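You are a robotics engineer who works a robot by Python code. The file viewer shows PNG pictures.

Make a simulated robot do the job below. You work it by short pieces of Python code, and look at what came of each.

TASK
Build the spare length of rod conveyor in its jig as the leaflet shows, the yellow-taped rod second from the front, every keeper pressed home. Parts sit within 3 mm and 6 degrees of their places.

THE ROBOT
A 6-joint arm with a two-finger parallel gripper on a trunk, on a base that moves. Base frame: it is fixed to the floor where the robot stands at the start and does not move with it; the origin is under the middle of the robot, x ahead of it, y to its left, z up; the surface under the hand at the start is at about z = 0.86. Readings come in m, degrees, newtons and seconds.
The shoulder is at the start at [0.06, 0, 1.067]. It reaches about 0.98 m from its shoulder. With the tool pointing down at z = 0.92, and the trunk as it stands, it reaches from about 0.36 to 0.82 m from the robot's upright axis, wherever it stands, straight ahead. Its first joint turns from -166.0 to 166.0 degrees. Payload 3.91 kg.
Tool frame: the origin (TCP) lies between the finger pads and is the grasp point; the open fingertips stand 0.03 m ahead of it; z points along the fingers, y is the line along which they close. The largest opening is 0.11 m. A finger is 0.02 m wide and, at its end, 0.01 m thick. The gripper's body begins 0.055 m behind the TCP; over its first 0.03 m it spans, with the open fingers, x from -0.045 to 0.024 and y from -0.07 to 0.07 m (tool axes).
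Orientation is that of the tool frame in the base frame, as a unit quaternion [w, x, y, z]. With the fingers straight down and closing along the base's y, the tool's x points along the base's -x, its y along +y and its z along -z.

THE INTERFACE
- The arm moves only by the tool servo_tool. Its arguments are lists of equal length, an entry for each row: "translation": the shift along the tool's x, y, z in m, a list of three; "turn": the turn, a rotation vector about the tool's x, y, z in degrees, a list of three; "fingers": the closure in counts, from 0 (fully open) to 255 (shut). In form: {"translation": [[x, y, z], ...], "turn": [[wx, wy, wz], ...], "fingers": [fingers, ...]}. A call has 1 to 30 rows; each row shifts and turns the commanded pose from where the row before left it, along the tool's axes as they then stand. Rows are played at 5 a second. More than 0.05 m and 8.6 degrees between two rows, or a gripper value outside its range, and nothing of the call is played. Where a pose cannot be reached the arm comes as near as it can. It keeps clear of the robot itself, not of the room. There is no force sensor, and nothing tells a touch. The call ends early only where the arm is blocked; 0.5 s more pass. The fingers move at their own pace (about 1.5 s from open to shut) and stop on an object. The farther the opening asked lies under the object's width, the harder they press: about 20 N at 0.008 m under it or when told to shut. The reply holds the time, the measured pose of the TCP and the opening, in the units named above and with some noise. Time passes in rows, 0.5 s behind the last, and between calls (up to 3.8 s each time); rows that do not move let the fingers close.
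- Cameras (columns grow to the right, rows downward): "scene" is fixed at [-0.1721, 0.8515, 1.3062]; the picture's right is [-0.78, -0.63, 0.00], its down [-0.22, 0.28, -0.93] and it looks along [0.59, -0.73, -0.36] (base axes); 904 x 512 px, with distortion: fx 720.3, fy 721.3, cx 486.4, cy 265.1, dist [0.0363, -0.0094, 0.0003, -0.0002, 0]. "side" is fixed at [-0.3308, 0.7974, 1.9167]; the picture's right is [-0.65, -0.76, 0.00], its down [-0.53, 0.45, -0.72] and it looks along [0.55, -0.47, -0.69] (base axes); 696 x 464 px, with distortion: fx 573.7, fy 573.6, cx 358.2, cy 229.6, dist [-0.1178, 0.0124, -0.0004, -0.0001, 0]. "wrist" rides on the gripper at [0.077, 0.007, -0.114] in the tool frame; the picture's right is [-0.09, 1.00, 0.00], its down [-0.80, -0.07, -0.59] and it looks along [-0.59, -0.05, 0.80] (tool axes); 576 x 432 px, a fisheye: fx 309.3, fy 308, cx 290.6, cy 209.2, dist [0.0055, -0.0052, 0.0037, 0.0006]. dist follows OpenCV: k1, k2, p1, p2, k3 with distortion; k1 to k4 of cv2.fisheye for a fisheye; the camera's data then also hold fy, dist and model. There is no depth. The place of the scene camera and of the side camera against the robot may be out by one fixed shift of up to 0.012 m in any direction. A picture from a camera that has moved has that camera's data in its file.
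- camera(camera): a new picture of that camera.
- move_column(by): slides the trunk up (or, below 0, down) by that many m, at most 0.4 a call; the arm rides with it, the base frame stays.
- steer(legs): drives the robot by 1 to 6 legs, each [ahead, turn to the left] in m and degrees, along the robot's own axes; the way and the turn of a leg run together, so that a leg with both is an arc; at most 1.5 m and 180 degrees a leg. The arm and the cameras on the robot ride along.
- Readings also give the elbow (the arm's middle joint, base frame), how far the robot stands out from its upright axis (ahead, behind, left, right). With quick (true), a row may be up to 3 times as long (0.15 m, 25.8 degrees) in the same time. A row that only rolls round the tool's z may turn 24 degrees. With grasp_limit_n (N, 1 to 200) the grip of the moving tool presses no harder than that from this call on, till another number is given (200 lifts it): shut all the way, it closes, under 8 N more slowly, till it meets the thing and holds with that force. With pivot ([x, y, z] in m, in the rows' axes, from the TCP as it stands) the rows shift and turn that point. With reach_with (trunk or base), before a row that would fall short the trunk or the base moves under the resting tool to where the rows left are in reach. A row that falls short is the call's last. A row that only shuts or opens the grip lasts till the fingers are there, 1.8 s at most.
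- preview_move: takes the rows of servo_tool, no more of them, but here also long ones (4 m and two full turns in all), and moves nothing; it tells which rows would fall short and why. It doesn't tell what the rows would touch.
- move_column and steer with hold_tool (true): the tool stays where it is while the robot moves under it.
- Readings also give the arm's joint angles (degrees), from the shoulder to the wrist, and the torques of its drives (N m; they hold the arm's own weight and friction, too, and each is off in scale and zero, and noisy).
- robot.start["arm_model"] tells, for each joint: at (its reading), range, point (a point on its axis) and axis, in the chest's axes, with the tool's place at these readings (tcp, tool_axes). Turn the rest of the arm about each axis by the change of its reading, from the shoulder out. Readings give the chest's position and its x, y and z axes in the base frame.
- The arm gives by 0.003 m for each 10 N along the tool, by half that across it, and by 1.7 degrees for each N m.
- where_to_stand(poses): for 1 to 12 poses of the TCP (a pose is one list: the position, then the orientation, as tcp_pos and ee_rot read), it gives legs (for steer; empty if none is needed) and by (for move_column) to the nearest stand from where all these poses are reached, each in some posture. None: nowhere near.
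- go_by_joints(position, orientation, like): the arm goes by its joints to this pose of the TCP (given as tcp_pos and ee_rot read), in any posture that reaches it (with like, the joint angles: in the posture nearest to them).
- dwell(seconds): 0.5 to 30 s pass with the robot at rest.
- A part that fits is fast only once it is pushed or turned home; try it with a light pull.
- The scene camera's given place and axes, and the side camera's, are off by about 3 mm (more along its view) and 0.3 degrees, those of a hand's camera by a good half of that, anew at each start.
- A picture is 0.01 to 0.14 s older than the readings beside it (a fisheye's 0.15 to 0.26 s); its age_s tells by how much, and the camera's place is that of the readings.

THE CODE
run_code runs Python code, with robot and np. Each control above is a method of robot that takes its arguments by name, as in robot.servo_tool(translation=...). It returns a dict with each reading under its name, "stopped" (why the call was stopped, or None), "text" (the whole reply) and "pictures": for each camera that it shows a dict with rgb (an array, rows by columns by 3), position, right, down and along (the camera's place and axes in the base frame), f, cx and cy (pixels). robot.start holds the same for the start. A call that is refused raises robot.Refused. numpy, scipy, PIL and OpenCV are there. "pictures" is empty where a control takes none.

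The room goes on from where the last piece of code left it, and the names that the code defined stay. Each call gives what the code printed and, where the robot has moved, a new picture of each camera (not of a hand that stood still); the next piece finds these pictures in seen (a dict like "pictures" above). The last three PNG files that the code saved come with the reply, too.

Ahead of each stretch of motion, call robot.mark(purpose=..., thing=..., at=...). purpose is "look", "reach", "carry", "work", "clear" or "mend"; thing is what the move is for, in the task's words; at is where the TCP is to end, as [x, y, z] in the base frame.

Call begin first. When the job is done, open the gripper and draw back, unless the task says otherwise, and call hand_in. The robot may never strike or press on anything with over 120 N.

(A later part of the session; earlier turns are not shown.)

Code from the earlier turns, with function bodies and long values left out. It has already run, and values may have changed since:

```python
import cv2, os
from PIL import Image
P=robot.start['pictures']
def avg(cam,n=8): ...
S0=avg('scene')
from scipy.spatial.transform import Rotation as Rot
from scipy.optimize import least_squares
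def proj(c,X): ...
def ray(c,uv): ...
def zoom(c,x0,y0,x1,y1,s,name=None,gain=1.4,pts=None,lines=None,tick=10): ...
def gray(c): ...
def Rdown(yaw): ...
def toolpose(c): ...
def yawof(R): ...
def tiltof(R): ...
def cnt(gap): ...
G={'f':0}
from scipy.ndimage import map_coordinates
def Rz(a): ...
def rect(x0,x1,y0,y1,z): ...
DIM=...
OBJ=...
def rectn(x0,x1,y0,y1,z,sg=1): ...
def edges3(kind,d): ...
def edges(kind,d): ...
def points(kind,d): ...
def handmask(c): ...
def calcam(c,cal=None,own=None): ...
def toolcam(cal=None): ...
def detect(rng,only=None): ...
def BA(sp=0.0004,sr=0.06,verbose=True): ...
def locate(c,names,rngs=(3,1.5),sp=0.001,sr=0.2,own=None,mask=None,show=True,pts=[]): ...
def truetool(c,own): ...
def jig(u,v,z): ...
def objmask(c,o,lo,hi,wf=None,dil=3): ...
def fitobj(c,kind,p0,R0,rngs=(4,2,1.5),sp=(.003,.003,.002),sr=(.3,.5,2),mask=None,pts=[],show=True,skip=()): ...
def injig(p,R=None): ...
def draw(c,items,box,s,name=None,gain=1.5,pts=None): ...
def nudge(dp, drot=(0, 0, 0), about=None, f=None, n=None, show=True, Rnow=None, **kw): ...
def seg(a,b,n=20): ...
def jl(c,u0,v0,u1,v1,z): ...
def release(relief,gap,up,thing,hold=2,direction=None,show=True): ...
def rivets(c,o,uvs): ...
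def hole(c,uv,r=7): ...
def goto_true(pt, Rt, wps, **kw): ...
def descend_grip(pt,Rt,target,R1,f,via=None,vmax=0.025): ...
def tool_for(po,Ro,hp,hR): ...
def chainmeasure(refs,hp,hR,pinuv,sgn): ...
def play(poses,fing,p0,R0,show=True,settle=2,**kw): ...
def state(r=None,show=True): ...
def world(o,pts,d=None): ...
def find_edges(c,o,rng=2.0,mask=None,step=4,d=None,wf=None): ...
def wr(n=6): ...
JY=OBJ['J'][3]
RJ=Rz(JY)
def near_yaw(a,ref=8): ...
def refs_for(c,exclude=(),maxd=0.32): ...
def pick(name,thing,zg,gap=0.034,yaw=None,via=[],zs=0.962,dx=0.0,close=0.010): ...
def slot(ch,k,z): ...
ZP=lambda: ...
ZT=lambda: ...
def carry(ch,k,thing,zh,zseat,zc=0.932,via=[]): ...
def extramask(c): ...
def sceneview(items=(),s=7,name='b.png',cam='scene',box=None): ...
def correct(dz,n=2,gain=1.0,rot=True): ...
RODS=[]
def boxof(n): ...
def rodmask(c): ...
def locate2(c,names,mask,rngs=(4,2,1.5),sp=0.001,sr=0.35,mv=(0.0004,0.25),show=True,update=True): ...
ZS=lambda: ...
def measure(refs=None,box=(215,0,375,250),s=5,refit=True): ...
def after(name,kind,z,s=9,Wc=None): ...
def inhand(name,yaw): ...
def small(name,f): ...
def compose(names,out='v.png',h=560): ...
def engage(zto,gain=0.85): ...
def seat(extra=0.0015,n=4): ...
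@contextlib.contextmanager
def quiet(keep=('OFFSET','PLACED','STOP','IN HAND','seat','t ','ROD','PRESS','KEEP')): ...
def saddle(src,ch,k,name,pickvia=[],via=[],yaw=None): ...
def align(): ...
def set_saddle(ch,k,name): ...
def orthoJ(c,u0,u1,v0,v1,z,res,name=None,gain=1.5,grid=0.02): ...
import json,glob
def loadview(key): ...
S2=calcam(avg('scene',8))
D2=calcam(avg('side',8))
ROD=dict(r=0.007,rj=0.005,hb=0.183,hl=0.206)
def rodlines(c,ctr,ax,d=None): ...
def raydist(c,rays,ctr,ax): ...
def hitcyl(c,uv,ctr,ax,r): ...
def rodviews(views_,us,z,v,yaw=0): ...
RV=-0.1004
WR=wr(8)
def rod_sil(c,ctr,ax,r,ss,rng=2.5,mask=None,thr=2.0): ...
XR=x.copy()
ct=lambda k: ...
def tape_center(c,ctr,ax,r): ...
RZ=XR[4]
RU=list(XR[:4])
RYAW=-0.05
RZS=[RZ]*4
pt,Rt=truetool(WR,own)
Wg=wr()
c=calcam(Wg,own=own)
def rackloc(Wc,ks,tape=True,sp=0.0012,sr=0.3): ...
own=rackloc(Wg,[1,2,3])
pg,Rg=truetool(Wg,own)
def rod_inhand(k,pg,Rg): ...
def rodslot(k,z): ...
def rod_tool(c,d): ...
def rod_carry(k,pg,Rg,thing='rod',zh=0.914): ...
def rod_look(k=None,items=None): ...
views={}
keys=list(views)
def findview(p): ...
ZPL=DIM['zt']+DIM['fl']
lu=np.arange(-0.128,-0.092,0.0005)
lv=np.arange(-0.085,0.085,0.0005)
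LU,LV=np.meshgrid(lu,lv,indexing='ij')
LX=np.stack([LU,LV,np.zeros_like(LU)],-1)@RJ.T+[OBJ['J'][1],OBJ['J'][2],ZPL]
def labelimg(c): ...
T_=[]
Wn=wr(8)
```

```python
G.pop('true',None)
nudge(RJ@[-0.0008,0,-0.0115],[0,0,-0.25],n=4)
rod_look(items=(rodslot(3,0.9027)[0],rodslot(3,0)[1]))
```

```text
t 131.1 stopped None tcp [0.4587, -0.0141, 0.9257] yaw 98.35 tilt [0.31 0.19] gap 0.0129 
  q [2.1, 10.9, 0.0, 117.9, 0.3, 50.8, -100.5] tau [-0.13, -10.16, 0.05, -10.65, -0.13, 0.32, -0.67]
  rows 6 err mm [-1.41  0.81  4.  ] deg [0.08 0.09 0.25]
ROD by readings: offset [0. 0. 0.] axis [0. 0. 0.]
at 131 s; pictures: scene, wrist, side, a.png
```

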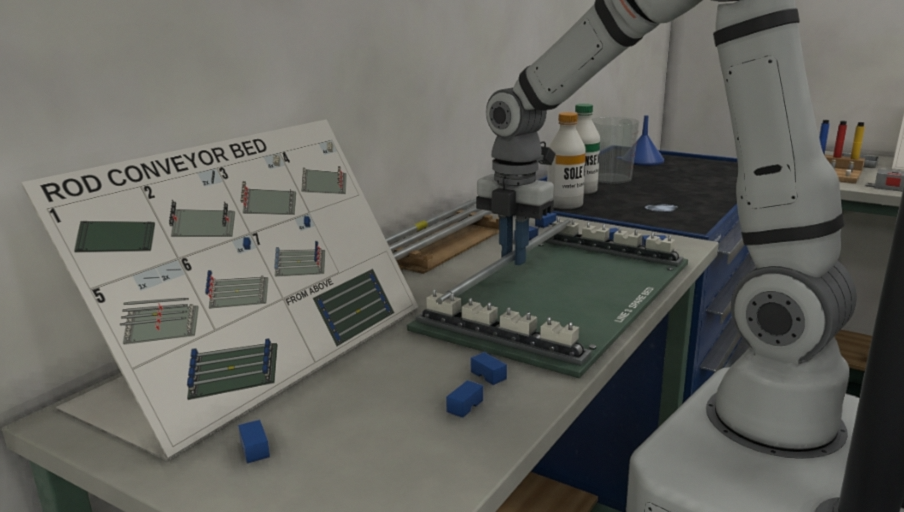

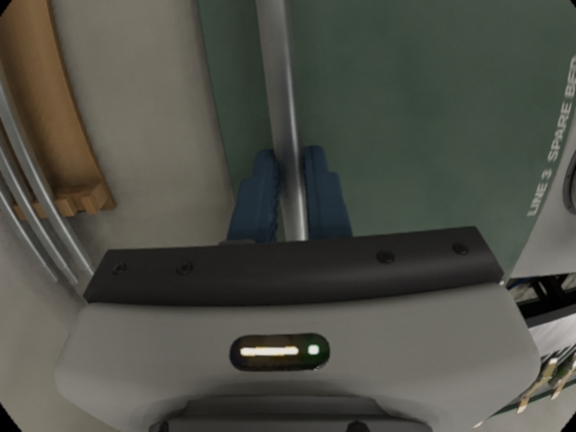

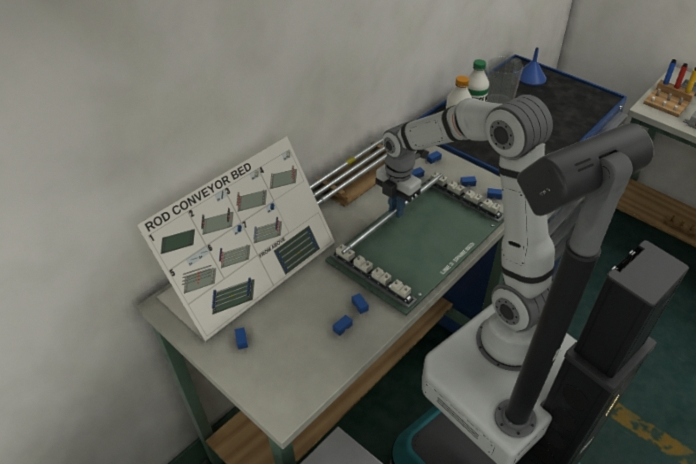

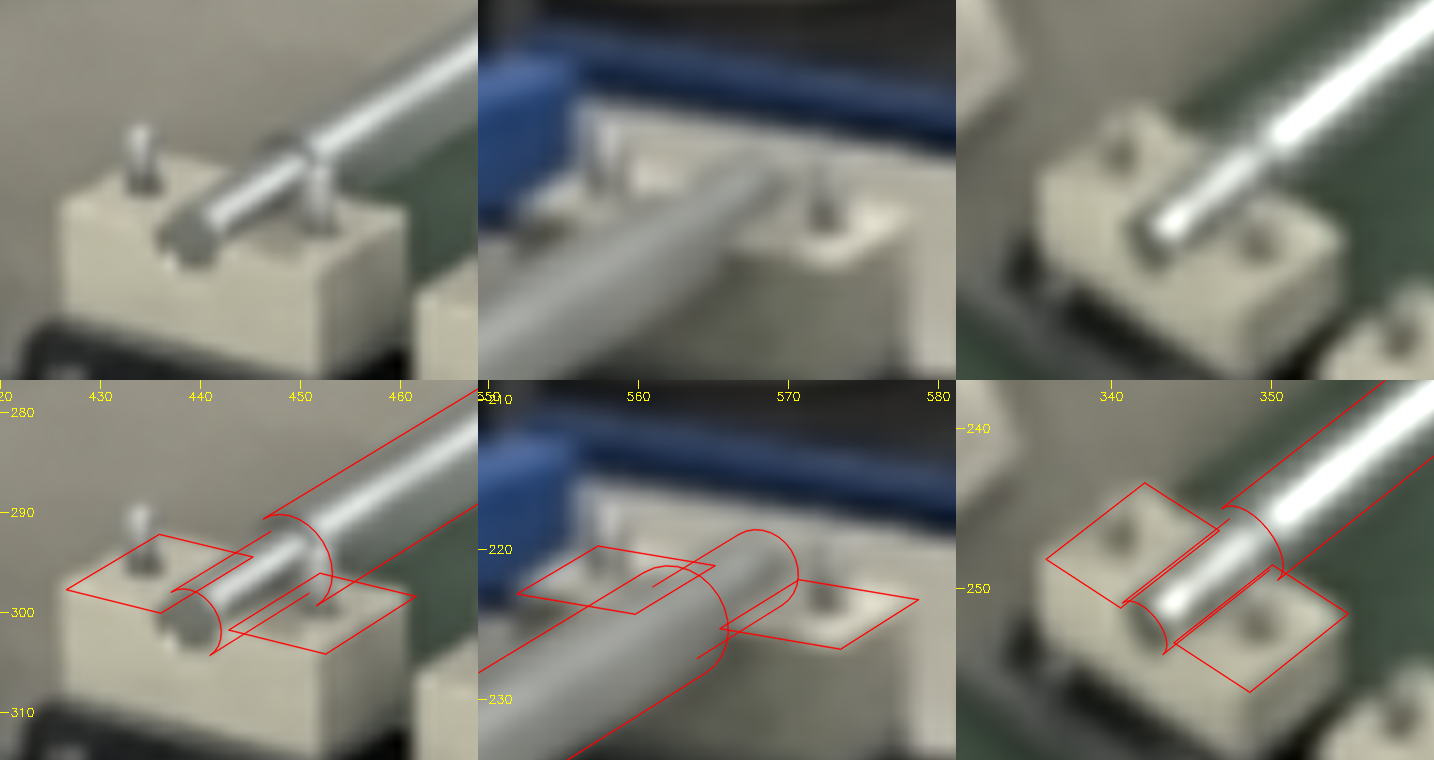

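```python
def rod_done(k,relief=0.001):
    release([0,0,relief],0.020,0.035,'rod');c,d,L=rodslot(k,0.9027);RODS.append((c-d*0.207,c+d*0.207));rod_look(k,items=(c,d))
def rod_reach(k,tilt=0,thing='rod',gap=0.020):
    R1=Rot.from_rotvec(-RJ[:,1]*np.radians(tilt)).as_matrix()@Rdown(JY+90+RYAW);zt=R1[:,2]
    t=jig(RU[k],RV,RZS[k])-zt*0.022
    robot.mark(purpose='reach',thing=thing,at=[float(x) for x in t])
    p,R=state(show=False);h=t-zt*0.03
    goto_true(p,R,[(np.r_[(h-zt*0.03)[:2],0.962],R1),(h,R1)],f=cnt(gap),rad=0.03,rampend=3.5)
    Wc=wr();own=rackloc(Wc,list(range(k,4)));G['true']=truetool(Wc,own);G.update(rt=t,rR=R1,Wc=Wc,own=own)
    pt,Rt=G['true'];print('ROD hover error in tool axes',np.round(R1.T@(pt-h)*1000,2))
    Image.fromarray(rodviews([(calcam(Wc,own=own),(100,0,400,245),1.9,1.4)],RU[k:],RZ,RV,RYAW)).save('b.png')
def rod_grip(k):
    pt,Rt=G.pop('true');t,R1=G['rt'],G['rR']
    descend_grip(pt,Rt,t,R1,cnt(0.003),via=(t-R1[:,2]*0.022,R1),vmax=0.015)
    Wg=wr();own=rackloc(Wg,list(range(min(k+1,3),4)));pg,Rg=truetool(Wg,own);rod_inhand(k,pg,Rg);G['Wg']=Wg;G['og']=own
    Image.fromarray(rodviews([(calcam(Wg,own=own),(100,0,400,245),1.9,1.4)],RU[k:],RZ,RV,RYAW)).save('b.png')
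    return pg,Rg
with quiet():
    rod_done(3);rod_reach(1)
compose(['a.png','b.png'],h=520)
```

```text
t 133.1 stopped None tcp [0.4587, -0.0135, 0.9609] yaw 98.35 tilt [0.31 0.19] gap 0.0199 
ROD by readings: offset [0. 0. 0.] axis [0. 0. 0.]
t 135.4 stopped None tcp [0.6631, -0.0879, 0.9328] yaw 97.70 tilt [ 0.11 -0.4 ] gap 0.0199 
ROD loc [(1, 28, 0.67), (2, 27, 0.48), (3, 30, 0.2)] tape 2 tool in jig [ 277.4 -106.   935.7] yaw 90.25 [ 0.14 -0.57]
ROD hover error in tool axes [ 5.64  2.78 -2.03]
at 135 s; pictures: scene, wrist, side, v.png
```

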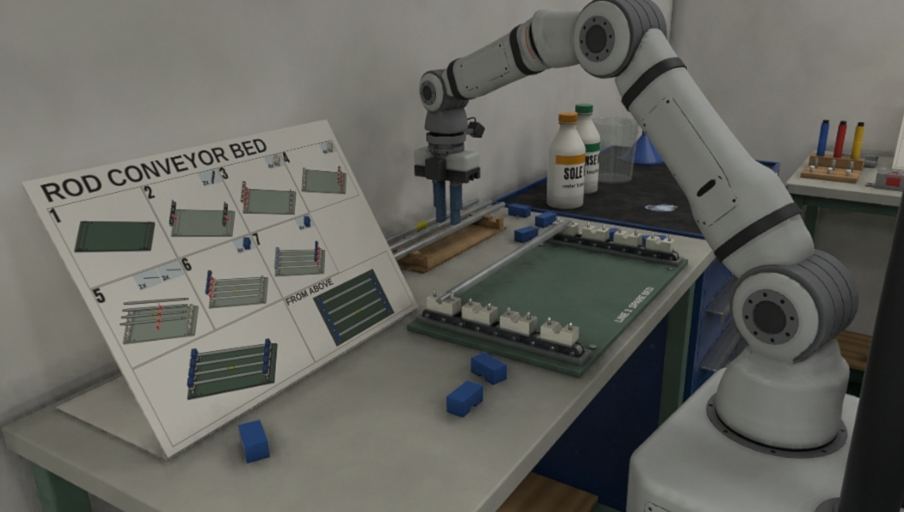

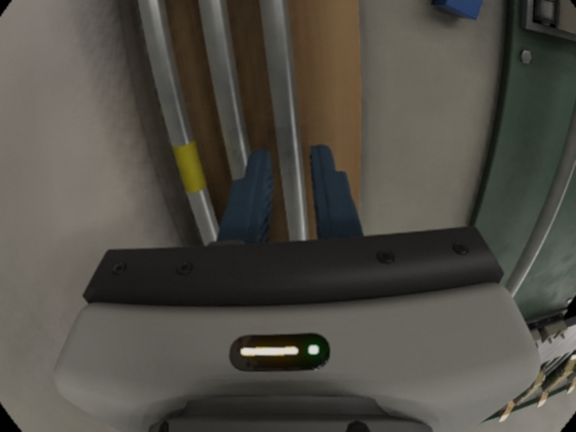

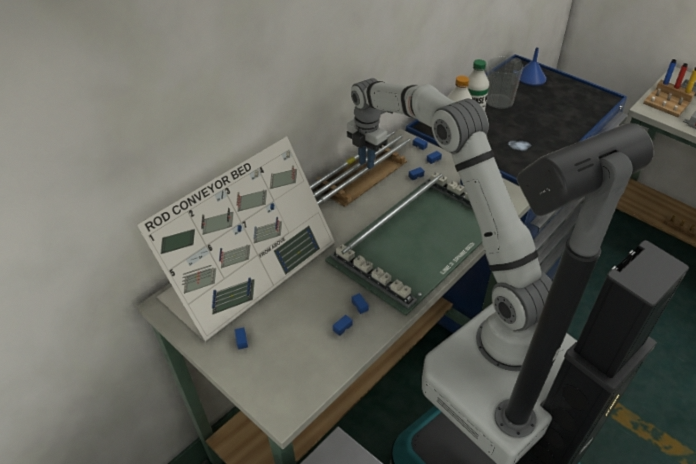

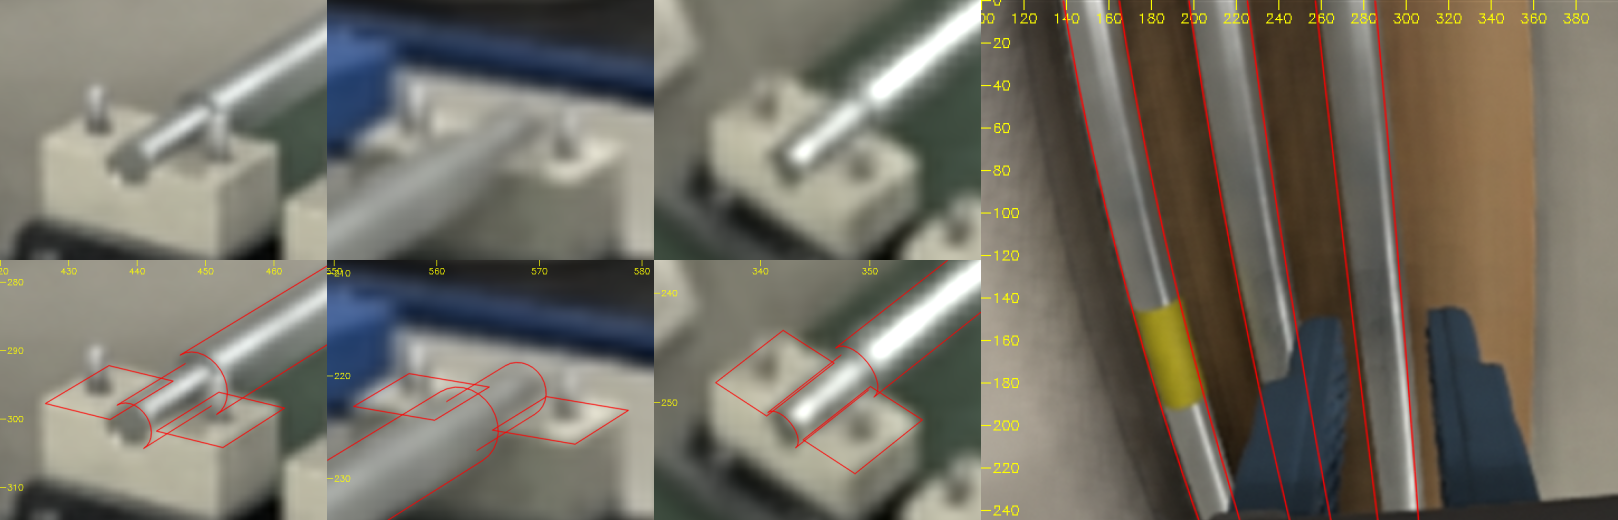

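```python
Wc=G['Wc'];print(injig(state(show=False)[0])*1000)
own=locate2(Wc,['J','K4'],handmask(Wc),update=False,sp=0.0012,sr=0.3);c=calcam(Wc,own=own);print(injig(truetool(Wc,own)[0])*1000)
L=[]
for u in RU[1:]: L+=rodlines(c,jig(u,RV,RZ),Rz(JY+RYAW)[:,1])
for n in('J','K4'):
    for a,b in edges(OBJ[n][0],DIM): L.append(proj(c,world(OBJ[n],np.linspace(a,b,12))))
zoom(c,100,0,576,245,3.2,'a.png',lines=L,tick=20,gain=1.6)
print(tape_center(c,jig(RU[3],RV,RZ),RJ[:,1],0.0073))
for nm,cam,ref in(('S',calcam(avg('scene',6)),S2),('D',calcam(avg('side',6)),D2)): print(nm,tape_center(cam,jig(RU[3],RV,RZ),RJ[:,1],0.0073),tape_center(ref,jig(RU[3],RV,RZ),RJ[:,1],0.0073))
```

```text
[ 278.6178 -103.0562  932.8   ]
located {'J': (27, 0.2), 'K4': (12, 0.12)} 
  own [ 0.51 -1.47  0.23] [ 0.27  0.12 -0.23] sd [0.58 0.55 0.97] tool [ 0.6629 -0.0894  0.9334] yaw 97.51 tilt [-0.02 -0.12]
  moved {}
[ 279.0571 -104.0605  933.3905]
(np.float64(-0.015600000000000086), np.float64(0.01639999999999972))
S (np.float64(-0.016300000000000082), np.float64(0.015099999999999725)) (np.float64(-0.01640000000000008), np.float64(0.015099999999999725))
D (np.float64(-0.015500000000000087), np.float64(0.014599999999999731)) (np.float64(-0.015500000000000087), np.float64(0.014499999999999735))
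at 135 s; pictures: a.png
```

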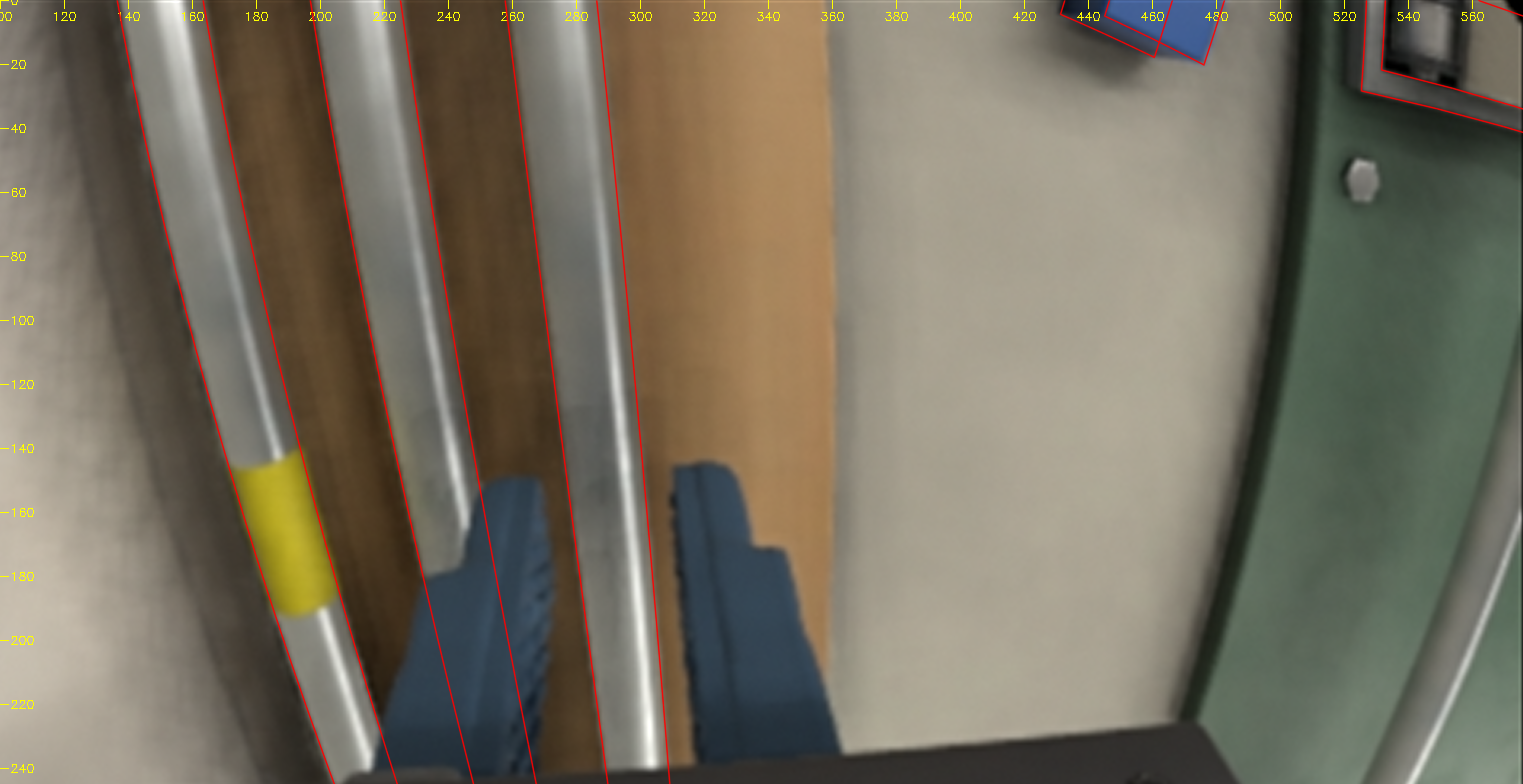

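```python
def rackloc(Wc,ks,tape=True,sp=0.0006,sr=0.15,refs=('J','K4')):
    own0=np.zeros(6)
    try: own0=locate2(Wc,list(refs),handmask(Wc),update=False,sp=0.0012,sr=0.3)
    except Exception as ex: print('ROD no refs',ex);sp,sr=0.0012,0.3
    own=own0.copy();ax=Rz(JY+RYAW)[:,1];m=handmask(Wc)
    for it,(rng,scl) in enumerate(((3,0.5),(2,0.3),(1.5,0.2))):
        c=calcam(Wc,own=own);ob=[]
        for k in ks:
            e=rod_sil(c,jig(RU[k],RV,RZS[k]),ax,0.007,np.arange(-0.10,0.101,0.004),rng=rng,mask=m,thr=4)
            if len(e): ob.append((k,e))
        tp=[]
        if tape:
            ctr=jig(RU[3],RV,RZS[3]);a,b=tape_center(c,ctr,ax,0.0073);w=c['position']-ctr;w-=ax*(w@ax);w/=np.linalg.norm(w)
            if 0.028<b-a<0.034:
                for s,s0 in((a,-(b-a)/2),(b,(b-a)/2)): tp.append((proj(c,ctr+s*ax+0.0073*w),s0))
        def f(x):
            q=calcam(Wc,own=x);r=[(x-own0)/([sp]*3+[np.radians(sr)]*3)];f.r=[]
            for k,e in ob:
                d=(raydist(q,ray(q,e),jig(RU[k],RV,RZS[k]),ax)-0.007)*1000;f.r.append((k,len(d),float(round(np.median(np.abs(d)),2))));r.append(np.sign(d)*np.sqrt(np.log1p((d/scl)**2))*0.4)
            for u,s0 in tp: r.append([(hitcyl(q,u,ctr,ax,0.0073)-s0)/0.0003])
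            return np.concatenate(r)
        own=least_squares(f,own,x_scale=0.001).x
    f(own);p,R=truetool(Wc,own);print('ROD loc',f.r,'tape',len(tp),'tool in jig',np.round(injig(p)*1000,1),'(by jig',np.round(injig(truetool(Wc,own0)[0])*1000,1),') yaw %.2f'%(yawof(R)-JY),np.round(tiltof(R),2));G['rfit']=f.r;return own
with quiet():
    own=rackloc(Wc,[1,2,3]);G['true']=truetool(Wc,own)
    assert max(r[2] for r in G['rfit'])<0.25
    pg,Rg=rod_grip(1)
    assert 0.011<G['r']['finger_gap']<0.015 and max(r[2] for r in G['rfit'])<0.25
    rod_carry(2,pg,Rg);rod_look()
compose(['a.png','b.png'],h=560)
```

```text
ROD loc [(1, 73, 0.09), (2, 47, 0.05), (3, 30, 0.06)] tape 2 tool in jig [ 279.2 -104.4  933.2] (by jig [ 279.1 -104.1  933.4] ) yaw 89.69 [ 0.01 -0.18]
t 137.6 stopped None tcp [0.6658, -0.0828, 0.9032] yaw 98.19 tilt [0.06 0.25] gap 0.0131 
ROD loc [(2, 43, 0.05), (3, 46, 0.05)] tape 2 tool in jig [ 282.1 -100.2  903.2] (by jig [281.5 -99.4 903.4] ) yaw 90.22 [-0.05  0.56]
ROD in hand [ 0.4462  0.     21.5327] [-1.      0.      0.0097]
ROD slot [ 29.5573  -0.6898 914.    ] saddle distance 389.3943791134247
t 140.7 stopped None tcp [0.4023, -0.0179, 0.9362] yaw 97.70 tilt [-0.08 -0.09] gap 0.0131 
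ROD by readings: offset [ 0.4   2.52 11.97] axis [ 0.15 -0.   -0.63]
at 141 s; pictures: scene, wrist, side, v.png
```

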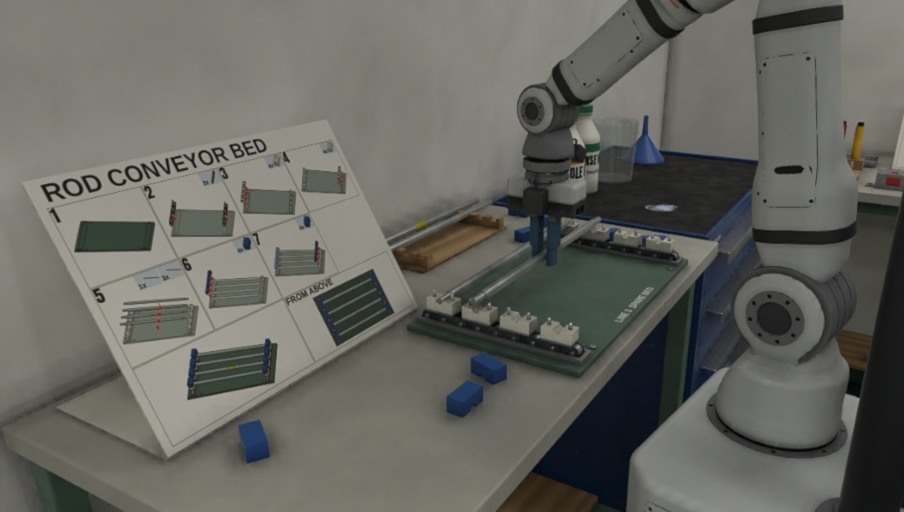

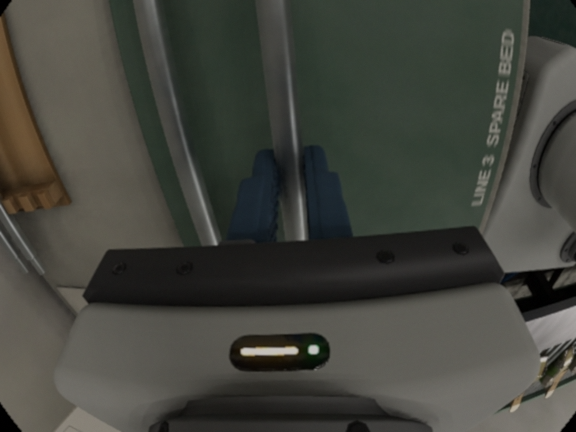

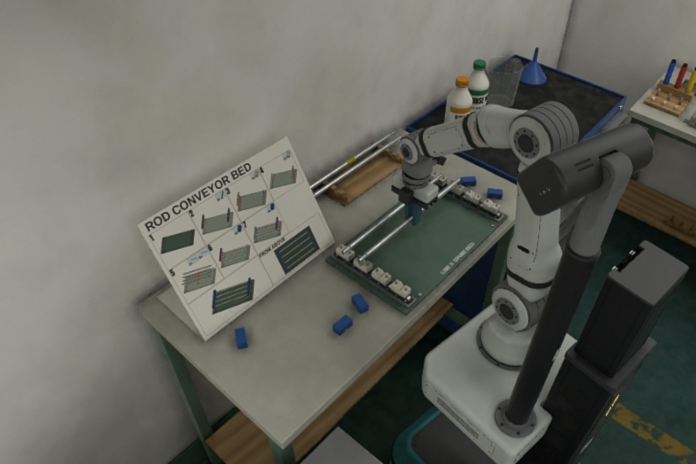

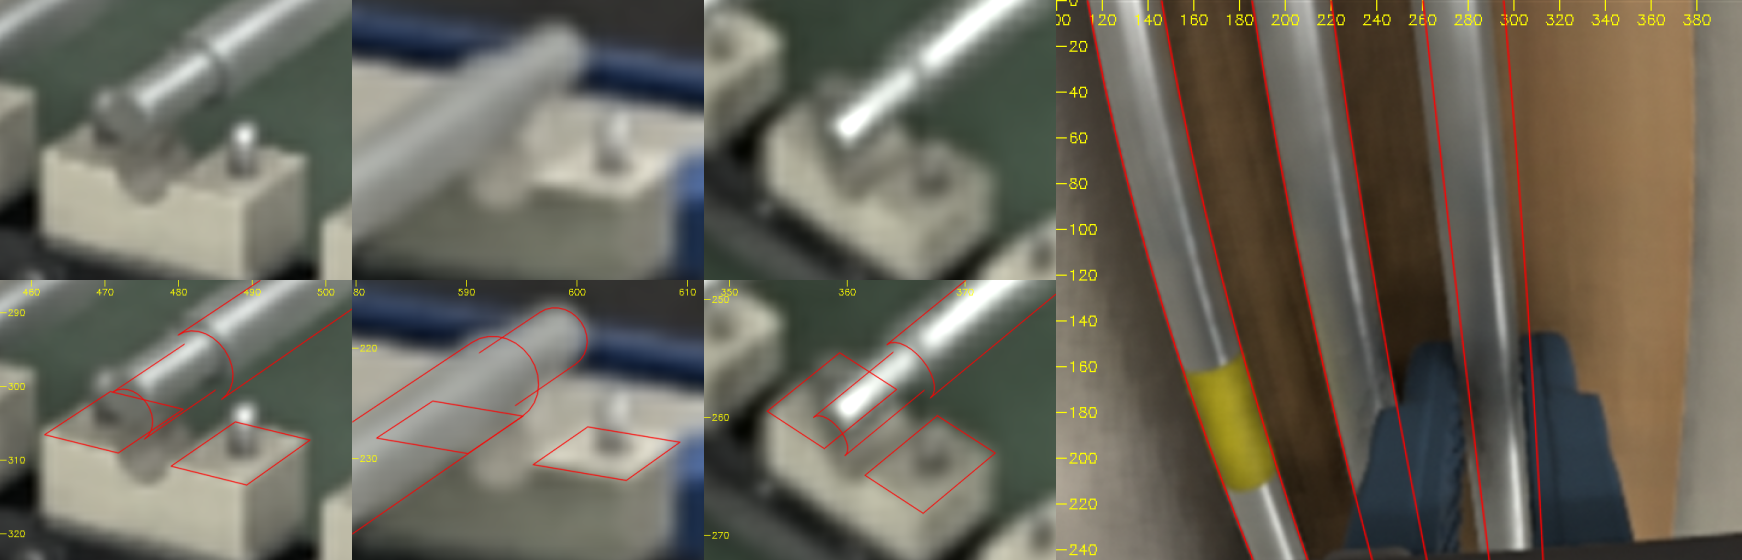

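```python
from scipy.ndimage import gaussian_filter
wL=np.clip((LV+0.02)/0.04,0,1);TP=np.where(np.isnan(T_[1]),T_[0]/np.nanmedian(T_[0]),wL*T_[0]/np.nanmedian(T_[0])+(1-wL)*T_[1]/np.nanmedian(T_[1]))
LM=(LU>-0.1255)&(LU<-0.106)&(np.abs(LV)<0.078)
def hp_(im):
    im=gaussian_filter(im,1.5);b=gaussian_filter(im,(30,30));return im/b-1
TPH=hp_(np.nan_to_num(TP,nan=1.0));TPH=TPH[LM];TPH=(TPH-TPH.mean())/TPH.std()
def sil_lum(c,ctr,ax,ss,rng,mask):
    f_=c['f32'];ch=(f_[...,0]+f_[...,2])/2-0.75*f_[...,1];out=[]
    w=c['position']-ctr;w-=ax*(w@ax);D_=np.linalg.norm(w);w/=D_;n=np.cross(ax,w);r=0.007
    for sg in(-1,1):
        o=r*(sg*n*np.sqrt(1-(r/D_)**2)+w*r/D_)
        for s in ss:
            X=ctr+o+s*ax;u=proj(c,X);tg=proj(c,X+ax*1e-4)-u;tg/=np.linalg.norm(tg);nr=np.array([-tg[1],tg[0]])
            if (proj(c,X+o*0.01)-u)@nr<0: nr=-nr
            if not(5<u[0]<570 and 5<u[1]<426) or mask[int(u[1]),int(u[0])]: continue
            sv=np.arange(-rng-1,rng+1.01,0.25);Q=u+sv[:,None,None]*nr+np.array([-3,-1.5,0,1.5,3])[None,:,None]*tg
            pr=map_coordinates(ch,[Q[...,1],Q[...,0]],order=1,mode='nearest').mean(1);g=-(pr[4:]-pr[:-4]);g=np.convolve(g,[.25,.5,.25],'same');sc=sv[2:-2];i=np.argmax(g[1:-1])+1
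            if i<2 or i>len(g)-3 or g[i]<1.0: continue
            ww=np.clip(g[max(0,i-5):i+6]-0.6*g[i],0,None);out.append(u+nr*(ww*sc[max(0,i-5):i+6]).sum()/ww.sum())
    return np.array(out).reshape(-1,2)
def jigloc(Wc,sp=0.0012,sr=0.3):
    g=gray(Wc);own=np.zeros(6);m=handmask(Wc);m[:,250:320]=1
    def lab(q):
        uv=proj(q,LX);im=hp_(map_coordinates(g,[uv[...,1],uv[...,0]],order=1,mode='nearest'))[LM];return (im-im.mean())/im.std()
    uv=proj(calcam(Wc),LX[LM]);ok=(uv[:,0]>2)&(uv[:,0]<573)&(uv[:,1]>2)&(uv[:,1]<429);ok[ok]=handmask(Wc)[uv[ok,1].astype(int),uv[ok,0].astype(int)]==0
    best=min((np.mean((lab(calcam(Wc,own=np.r_[RJ@[du,dv,0],0,0,0]))-TPH)[ok]**2),du,dv) for du in np.arange(-0.004,0.0041,0.001) for dv in np.arange(-0.004,0.0041,0.001))
    own[:3]=RJ@[best[1],best[2],0]
    for rng in(3.5,2,1.5):
        c=calcam(Wc,own=own);ob=[]
        for a,b in RODS:
            ctr=(a+b)/2;ax=(b-a)/np.linalg.norm(b-a);e=sil_lum(c,ctr,ax,np.arange(-0.1,0.101,0.004),rng,m)
            if len(e): ob.append((ctr,ax,e))
        def f(x):
            q=calcam(Wc,own=x);d=(lab(q)-TPH)[ok];f.l=np.sqrt(np.mean(d*d));r=[x/([sp]*3+[np.radians(sr)]*3),d[::7]*0.45];f.r=[]
            for ctr,ax,e in ob:
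                d=(raydist(q,ray(q,e),ctr,ax)-0.007)*1000;f.r.append((len(d),float(round(np.median(np.abs(d)),2))));r.append(np.sign(d)*np.sqrt(np.log1p((d/0.4)**2))*0.4)
            return np.concatenate(r)
        s=least_squares(f,own,x_scale=0.001,diff_step=None);own=s.x
    f(own);p,R=truetool(Wc,own);ctr=p+R@G['rp'];ax=R@G['ra'];c,d,L=rodslot(G['rk'],0.9027)
    e=RJ.T@(ctr-c);a=np.degrees(RJ.T@(ax-d));print('ROD by picture: offset',np.round(e*1000,2),'axis',np.round(a,2),'label rms %.2f'%f.l,f.r,'own',np.round(own[:3]*1000,1),np.round(np.degrees(own[3:]),2))
    G.update(re=e,rax=a,rc=ctr);return ctr,ax
it=jigloc(wr(8));rod_look(items=it);small('a.png',0.7)
```

```text
ROD by picture: offset [ 0.17  2.33 12.14] axis [ 0.24 -0.   -0.68] label rms 0.13 [(58, 0.09)] own [-0.2 -0.   0.3] [-0.09  0.05 -0.11]
ROD by readings: offset [ 0.17  2.33 12.14] axis [ 0.24 -0.   -0.68]
at 141 s; pictures: a.png
```

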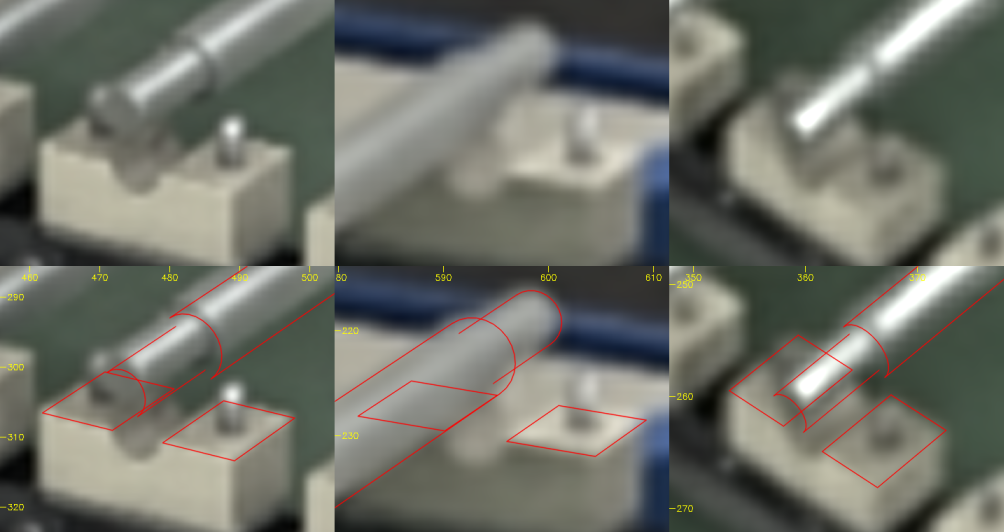

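```python
def rod_corr(dz,n=3,gain=0.9,pitch=0.0):
    e,a=G['re'],G['rax'];G.pop('true',None)
    nudge(RJ@[-e[0]*gain,-e[1]*gain,dz],RJ@[pitch,0,a[0]*0.8],about=G['rc'],n=n)
def rod_set(k,dzb=0.0013,pitch=0.0):
    e=G['re']
    if abs(e[1])>0.0005 or abs(e[0])>0.002:
        rod_corr(0.0072-(e[2]+dzb),pitch=pitch);jigloc(wr(8));e=G['re']
    if abs(e[1])>0.0013 or abs(e[0])>0.0025: print('STOP: rod offset');rod_look();return False
    rod_corr(-(e[2]+dzb)-0.0008,n=4,gain=0.7);jigloc(wr(8));c,d,L=rodslot(k,0.9027);rod_look(items=(c,d));return True
with quiet(): rod_set(2,pitch=0.3)
small('a.png',0.7)
```

```text
t 141.8 stopped None tcp [0.4021, -0.0199, 0.9296] yaw 97.70 tilt [-0.08 -0.09] gap 0.0131 
ROD by picture: offset [0.38 0.71 5.48] axis [ 0.26 -0.   -0.64] label rms 0.13 [(55, 0.1)] own [0.2 0.3 0.2] [-0.06 -0.04 -0.12]
t 143.1 stopped None tcp [0.4011, -0.0198, 0.9228] yaw 98.19 tilt [0.21 0.42] gap 0.0131 
ROD by picture: offset [-0.56  0.19 -1.11] axis [-0.21 -0.   -0.38] label rms 0.14 [(48, 0.07)] own [ 0.3 -0.3  0.6] [-0.18 -0.03 -0.1 ]
ROD by readings: offset [0. 0. 0.] axis [0. 0. 0.]
at 143 s; pictures: scene, wrist, side, a.png
```

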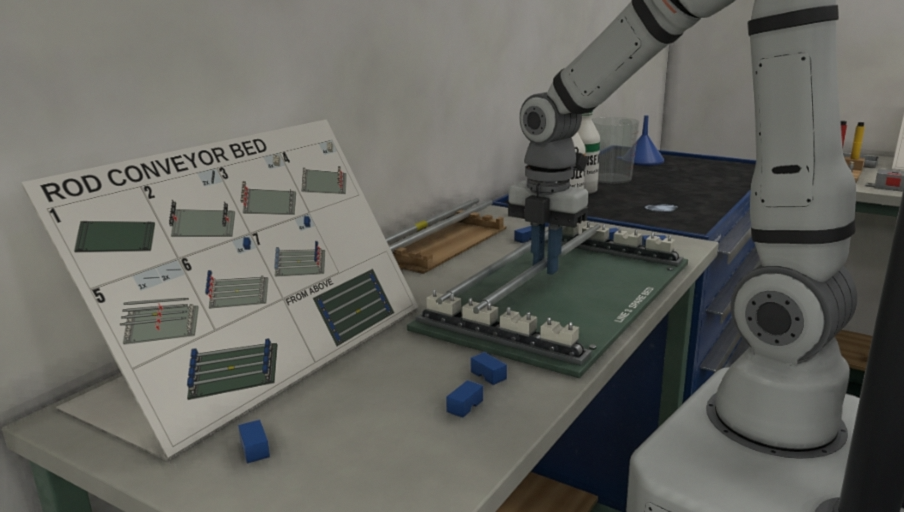

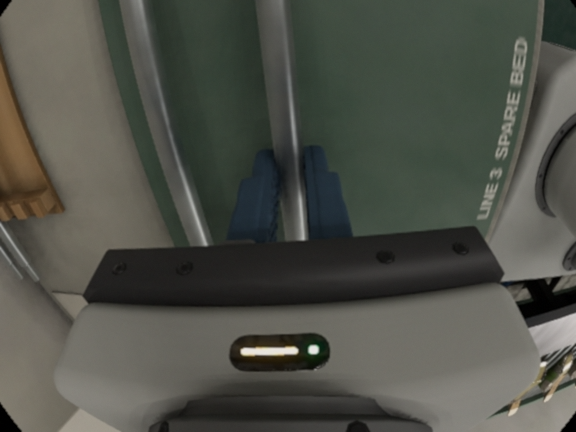

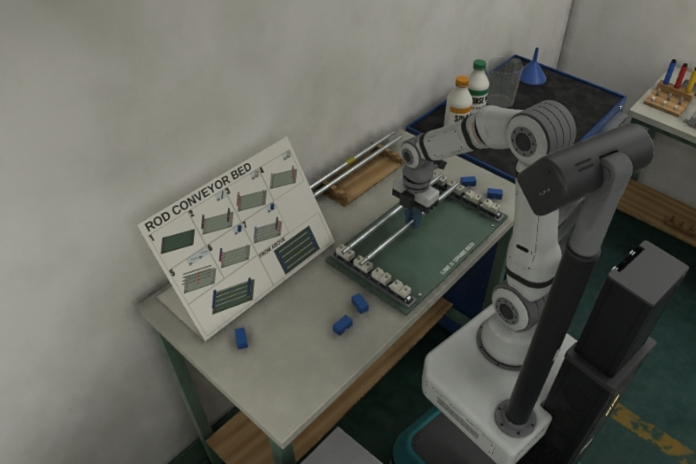

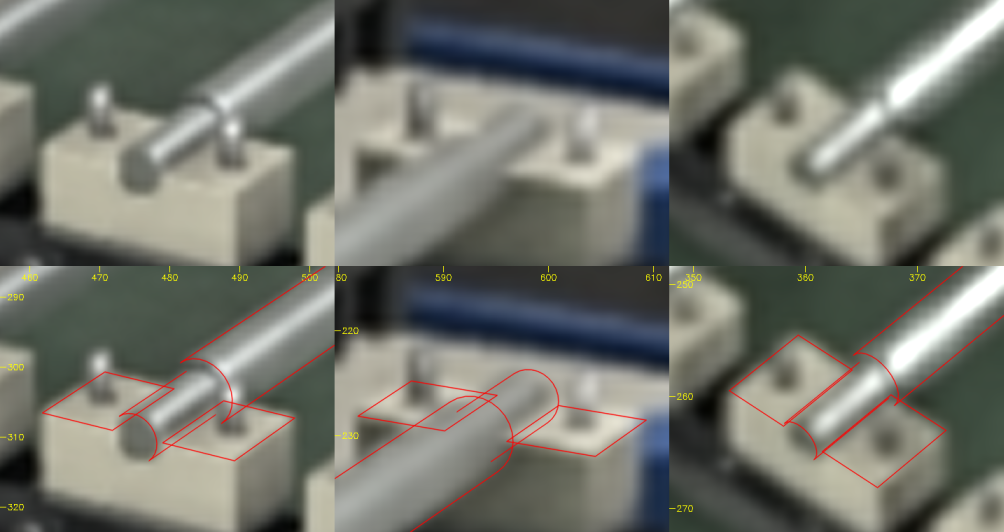

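```python
with quiet():
    rod_done(2);rod_reach(2,tilt=12)
compose(['a.png','b.png'],h=460)
```

```text
t 145.1 stopped None tcp [0.402, -0.0206, 0.9595] yaw 98.19 tilt [0.21 0.42] gap 0.0199 
ROD by readings: offset [0. 0. 0.] axis [0. 0. 0.]
t 147.7 stopped None tcp [0.6804, -0.0849, 0.9279] yaw 97.90 tilt [11.61  1.53] gap 0.0199 
ROD loc [(2, 66, 0.1), (3, 38, 0.06)] tape 2 tool in jig [ 297.3 -102.2  928. ] (by jig [ 296.6 -103.1  927.6] ) yaw 89.88 [11.62  1.61]
ROD hover error in tool axes [1.84 3.43 3.85]
at 148 s; pictures: scene, wrist, side, v.png
```

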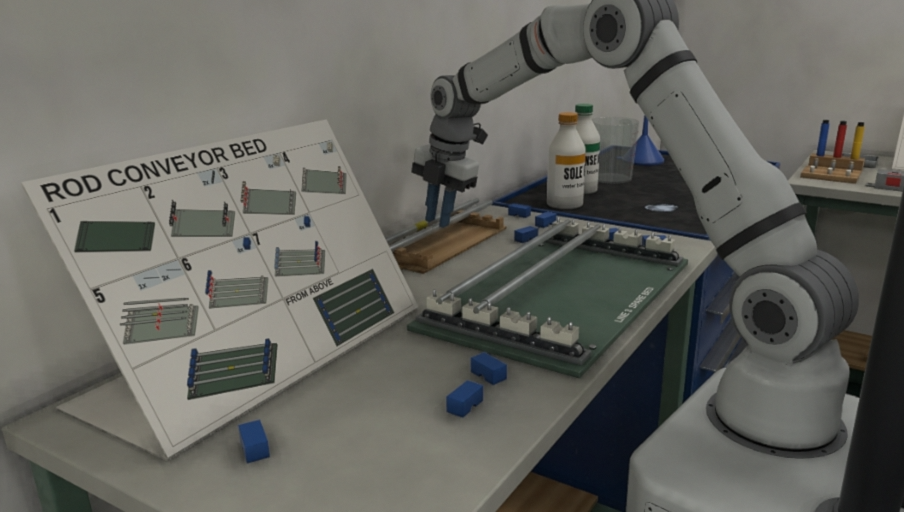

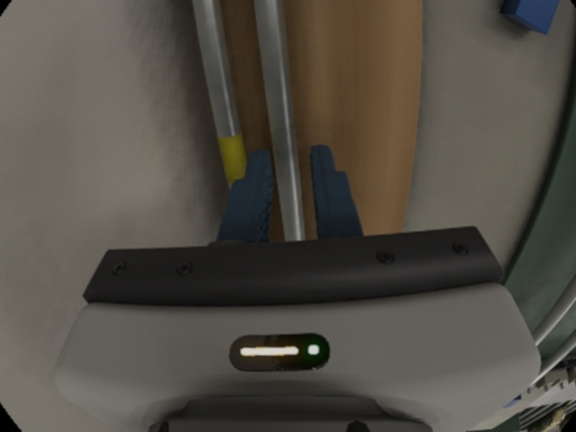

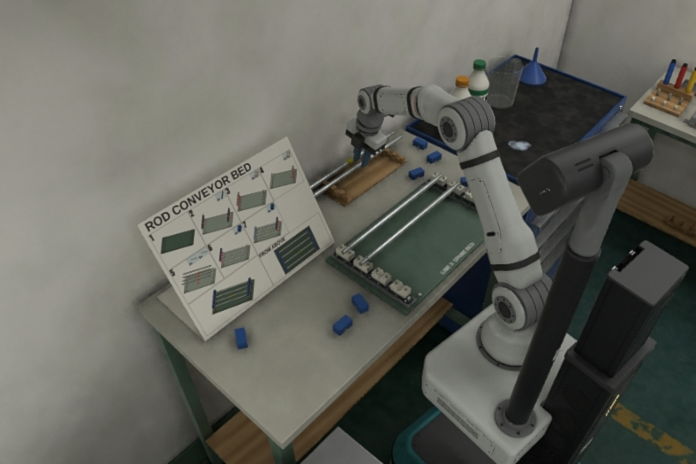

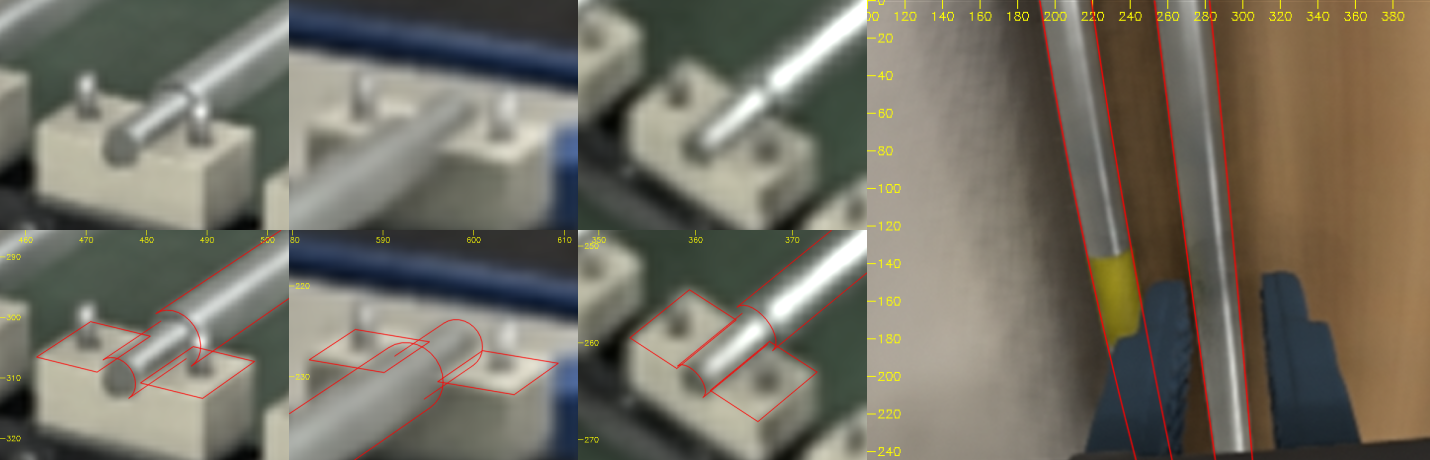

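```python
_tc=tape_center
def tape_center(c,ctr,ax,r):
    a,b=_tc(c,ctr,ax,r)
    return (a,a+0.0319) if G.get('nearonly') else (a,b)
G['nearonly']=True
with quiet():
    own=rackloc(G['Wc'],[2,3]);G['true']=truetool(G['Wc'],own)
    G['rt']=G['rt']+G['rR'][:,1]*0.001
    pg,Rg=rod_grip(2)
    assert 0.011<G['r']['finger_gap']<0.015
print(G['out'])
```

```text
ROD loc [(2, 66, 0.09), (3, 38, 0.09)] tape 2 tool in jig [ 297.4 -103.7  927.6] (by jig [ 296.6 -103.1  927.6] ) yaw 89.82 [11.65  1.4 ]
t 149.6 stopped None tcp [0.6894, -0.0784, 0.903] yaw 97.77 tilt [11.59  1.84] gap 0.0131 
ROD loc [(3, 35, 0.09)] tape 2 tool in jig [306.9 -98.7 902.9] (by jig [306.  -98.2 902.7] ) yaw 89.87 [11.71  1.71]
ROD in hand [ 1.7536  0.     21.6215] [-1.      0.      0.0012]
located {'J': (2, 0.17), 'K4': (21, 0.04)} 
  own [ 0.56 -0.41 -0.21] [-0.06 -0.02  0.04] sd [0.6  0.63 0.95] tool [ 0.6801 -0.086   0.9276] yaw 97.95 tilt [11.59  1.47]
  moved {}
ROD loc [(2, 66, 0.09), (3, 38, 0.09)] tape 2 tool in jig [ 297.4 -103.7  927.6] (by jig [ 296.6 -103.1  927.6] ) yaw 89.82 [11.65  1.4 ]
t 149.6 stopped None tcp [0.6894, -0.0784, 0.903] yaw 97.77 tilt [11.59  1.84] gap 0.0131 
  q [7.9, 37.7, 0.0, 79.7, 4.4, 51.2, -108.1] tau [-0.42, -18.2, 0.36, -11.85, 0.19, -0.01, -0.57]
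  rows 8 err mm [0.44 3.21 0.07] deg [ 0.22  0.21 -0.12]
located {'K4': (12, 0.07)} 
  own [ 0.21 -0.76 -0.18] [-0.11 -0.01  0.07] sd [0.87 0.75 1.07] tool [ 0.6887 -0.08    0.9027] yaw 97.88 tilt [11.6   1.74]
  moved {}
ROD loc [(3, 35, 0.09)] tape 2 tool in jig [306.9 -98.7 902.9] (by jig [306.  -98.2 902.7] ) yaw 89.87 [11.71  1.71]
ROD in hand [ 1.7536  0.     21.6215] [-1.      0.      0.0012]
at 150 s; pictures: scene, wrist, side, b.png
```

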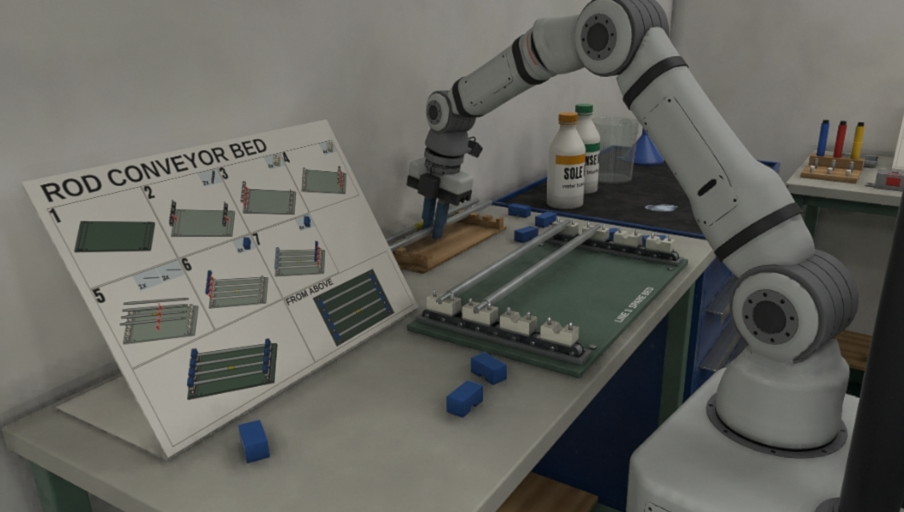

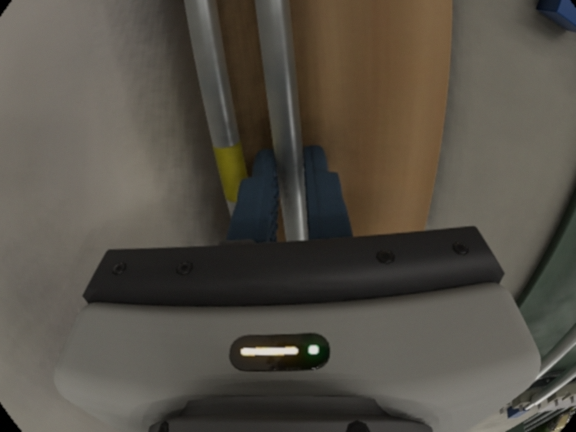

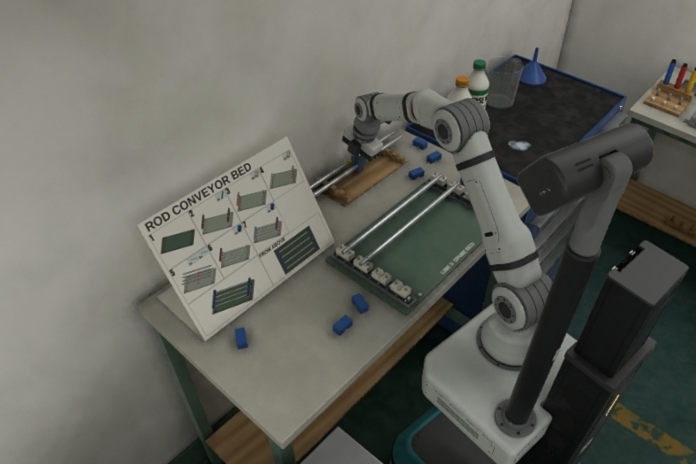

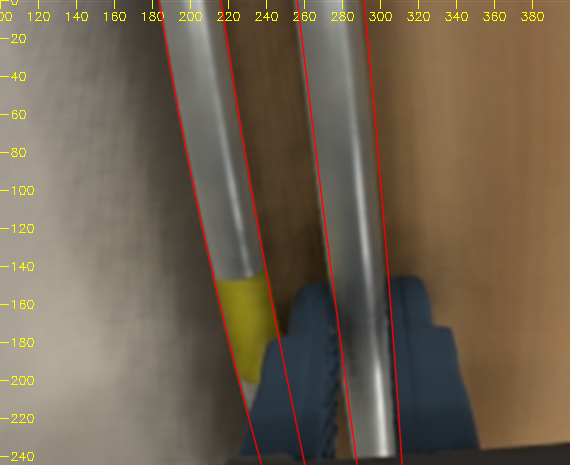

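```python
with quiet():
    rod_carry(0,pg,Rg);it=jigloc(wr(8));rod_look(items=it)
small('a.png',0.7)
```

```text
ROD slot [-87.0441  -0.0276 914.    ] saddle distance 390.4054853840678
t 153.5 stopped None tcp [0.2852, -0.0334, 0.9368] yaw 98.28 tilt [-0.02  0.32] gap 0.0131 
ROD by picture: offset [-1.46  0.13 13.42] axis [-0.18 -0.    0.18] label rms 0.36 [(51, 0.09)] own [-0.4 -1.3  1. ] [-0.07  0.03 -0.19]
ROD by readings: offset [-1.46  0.13 13.42] axis [-0.18 -0.    0.18]
at 154 s; pictures: scene, wrist, side, a.png
```

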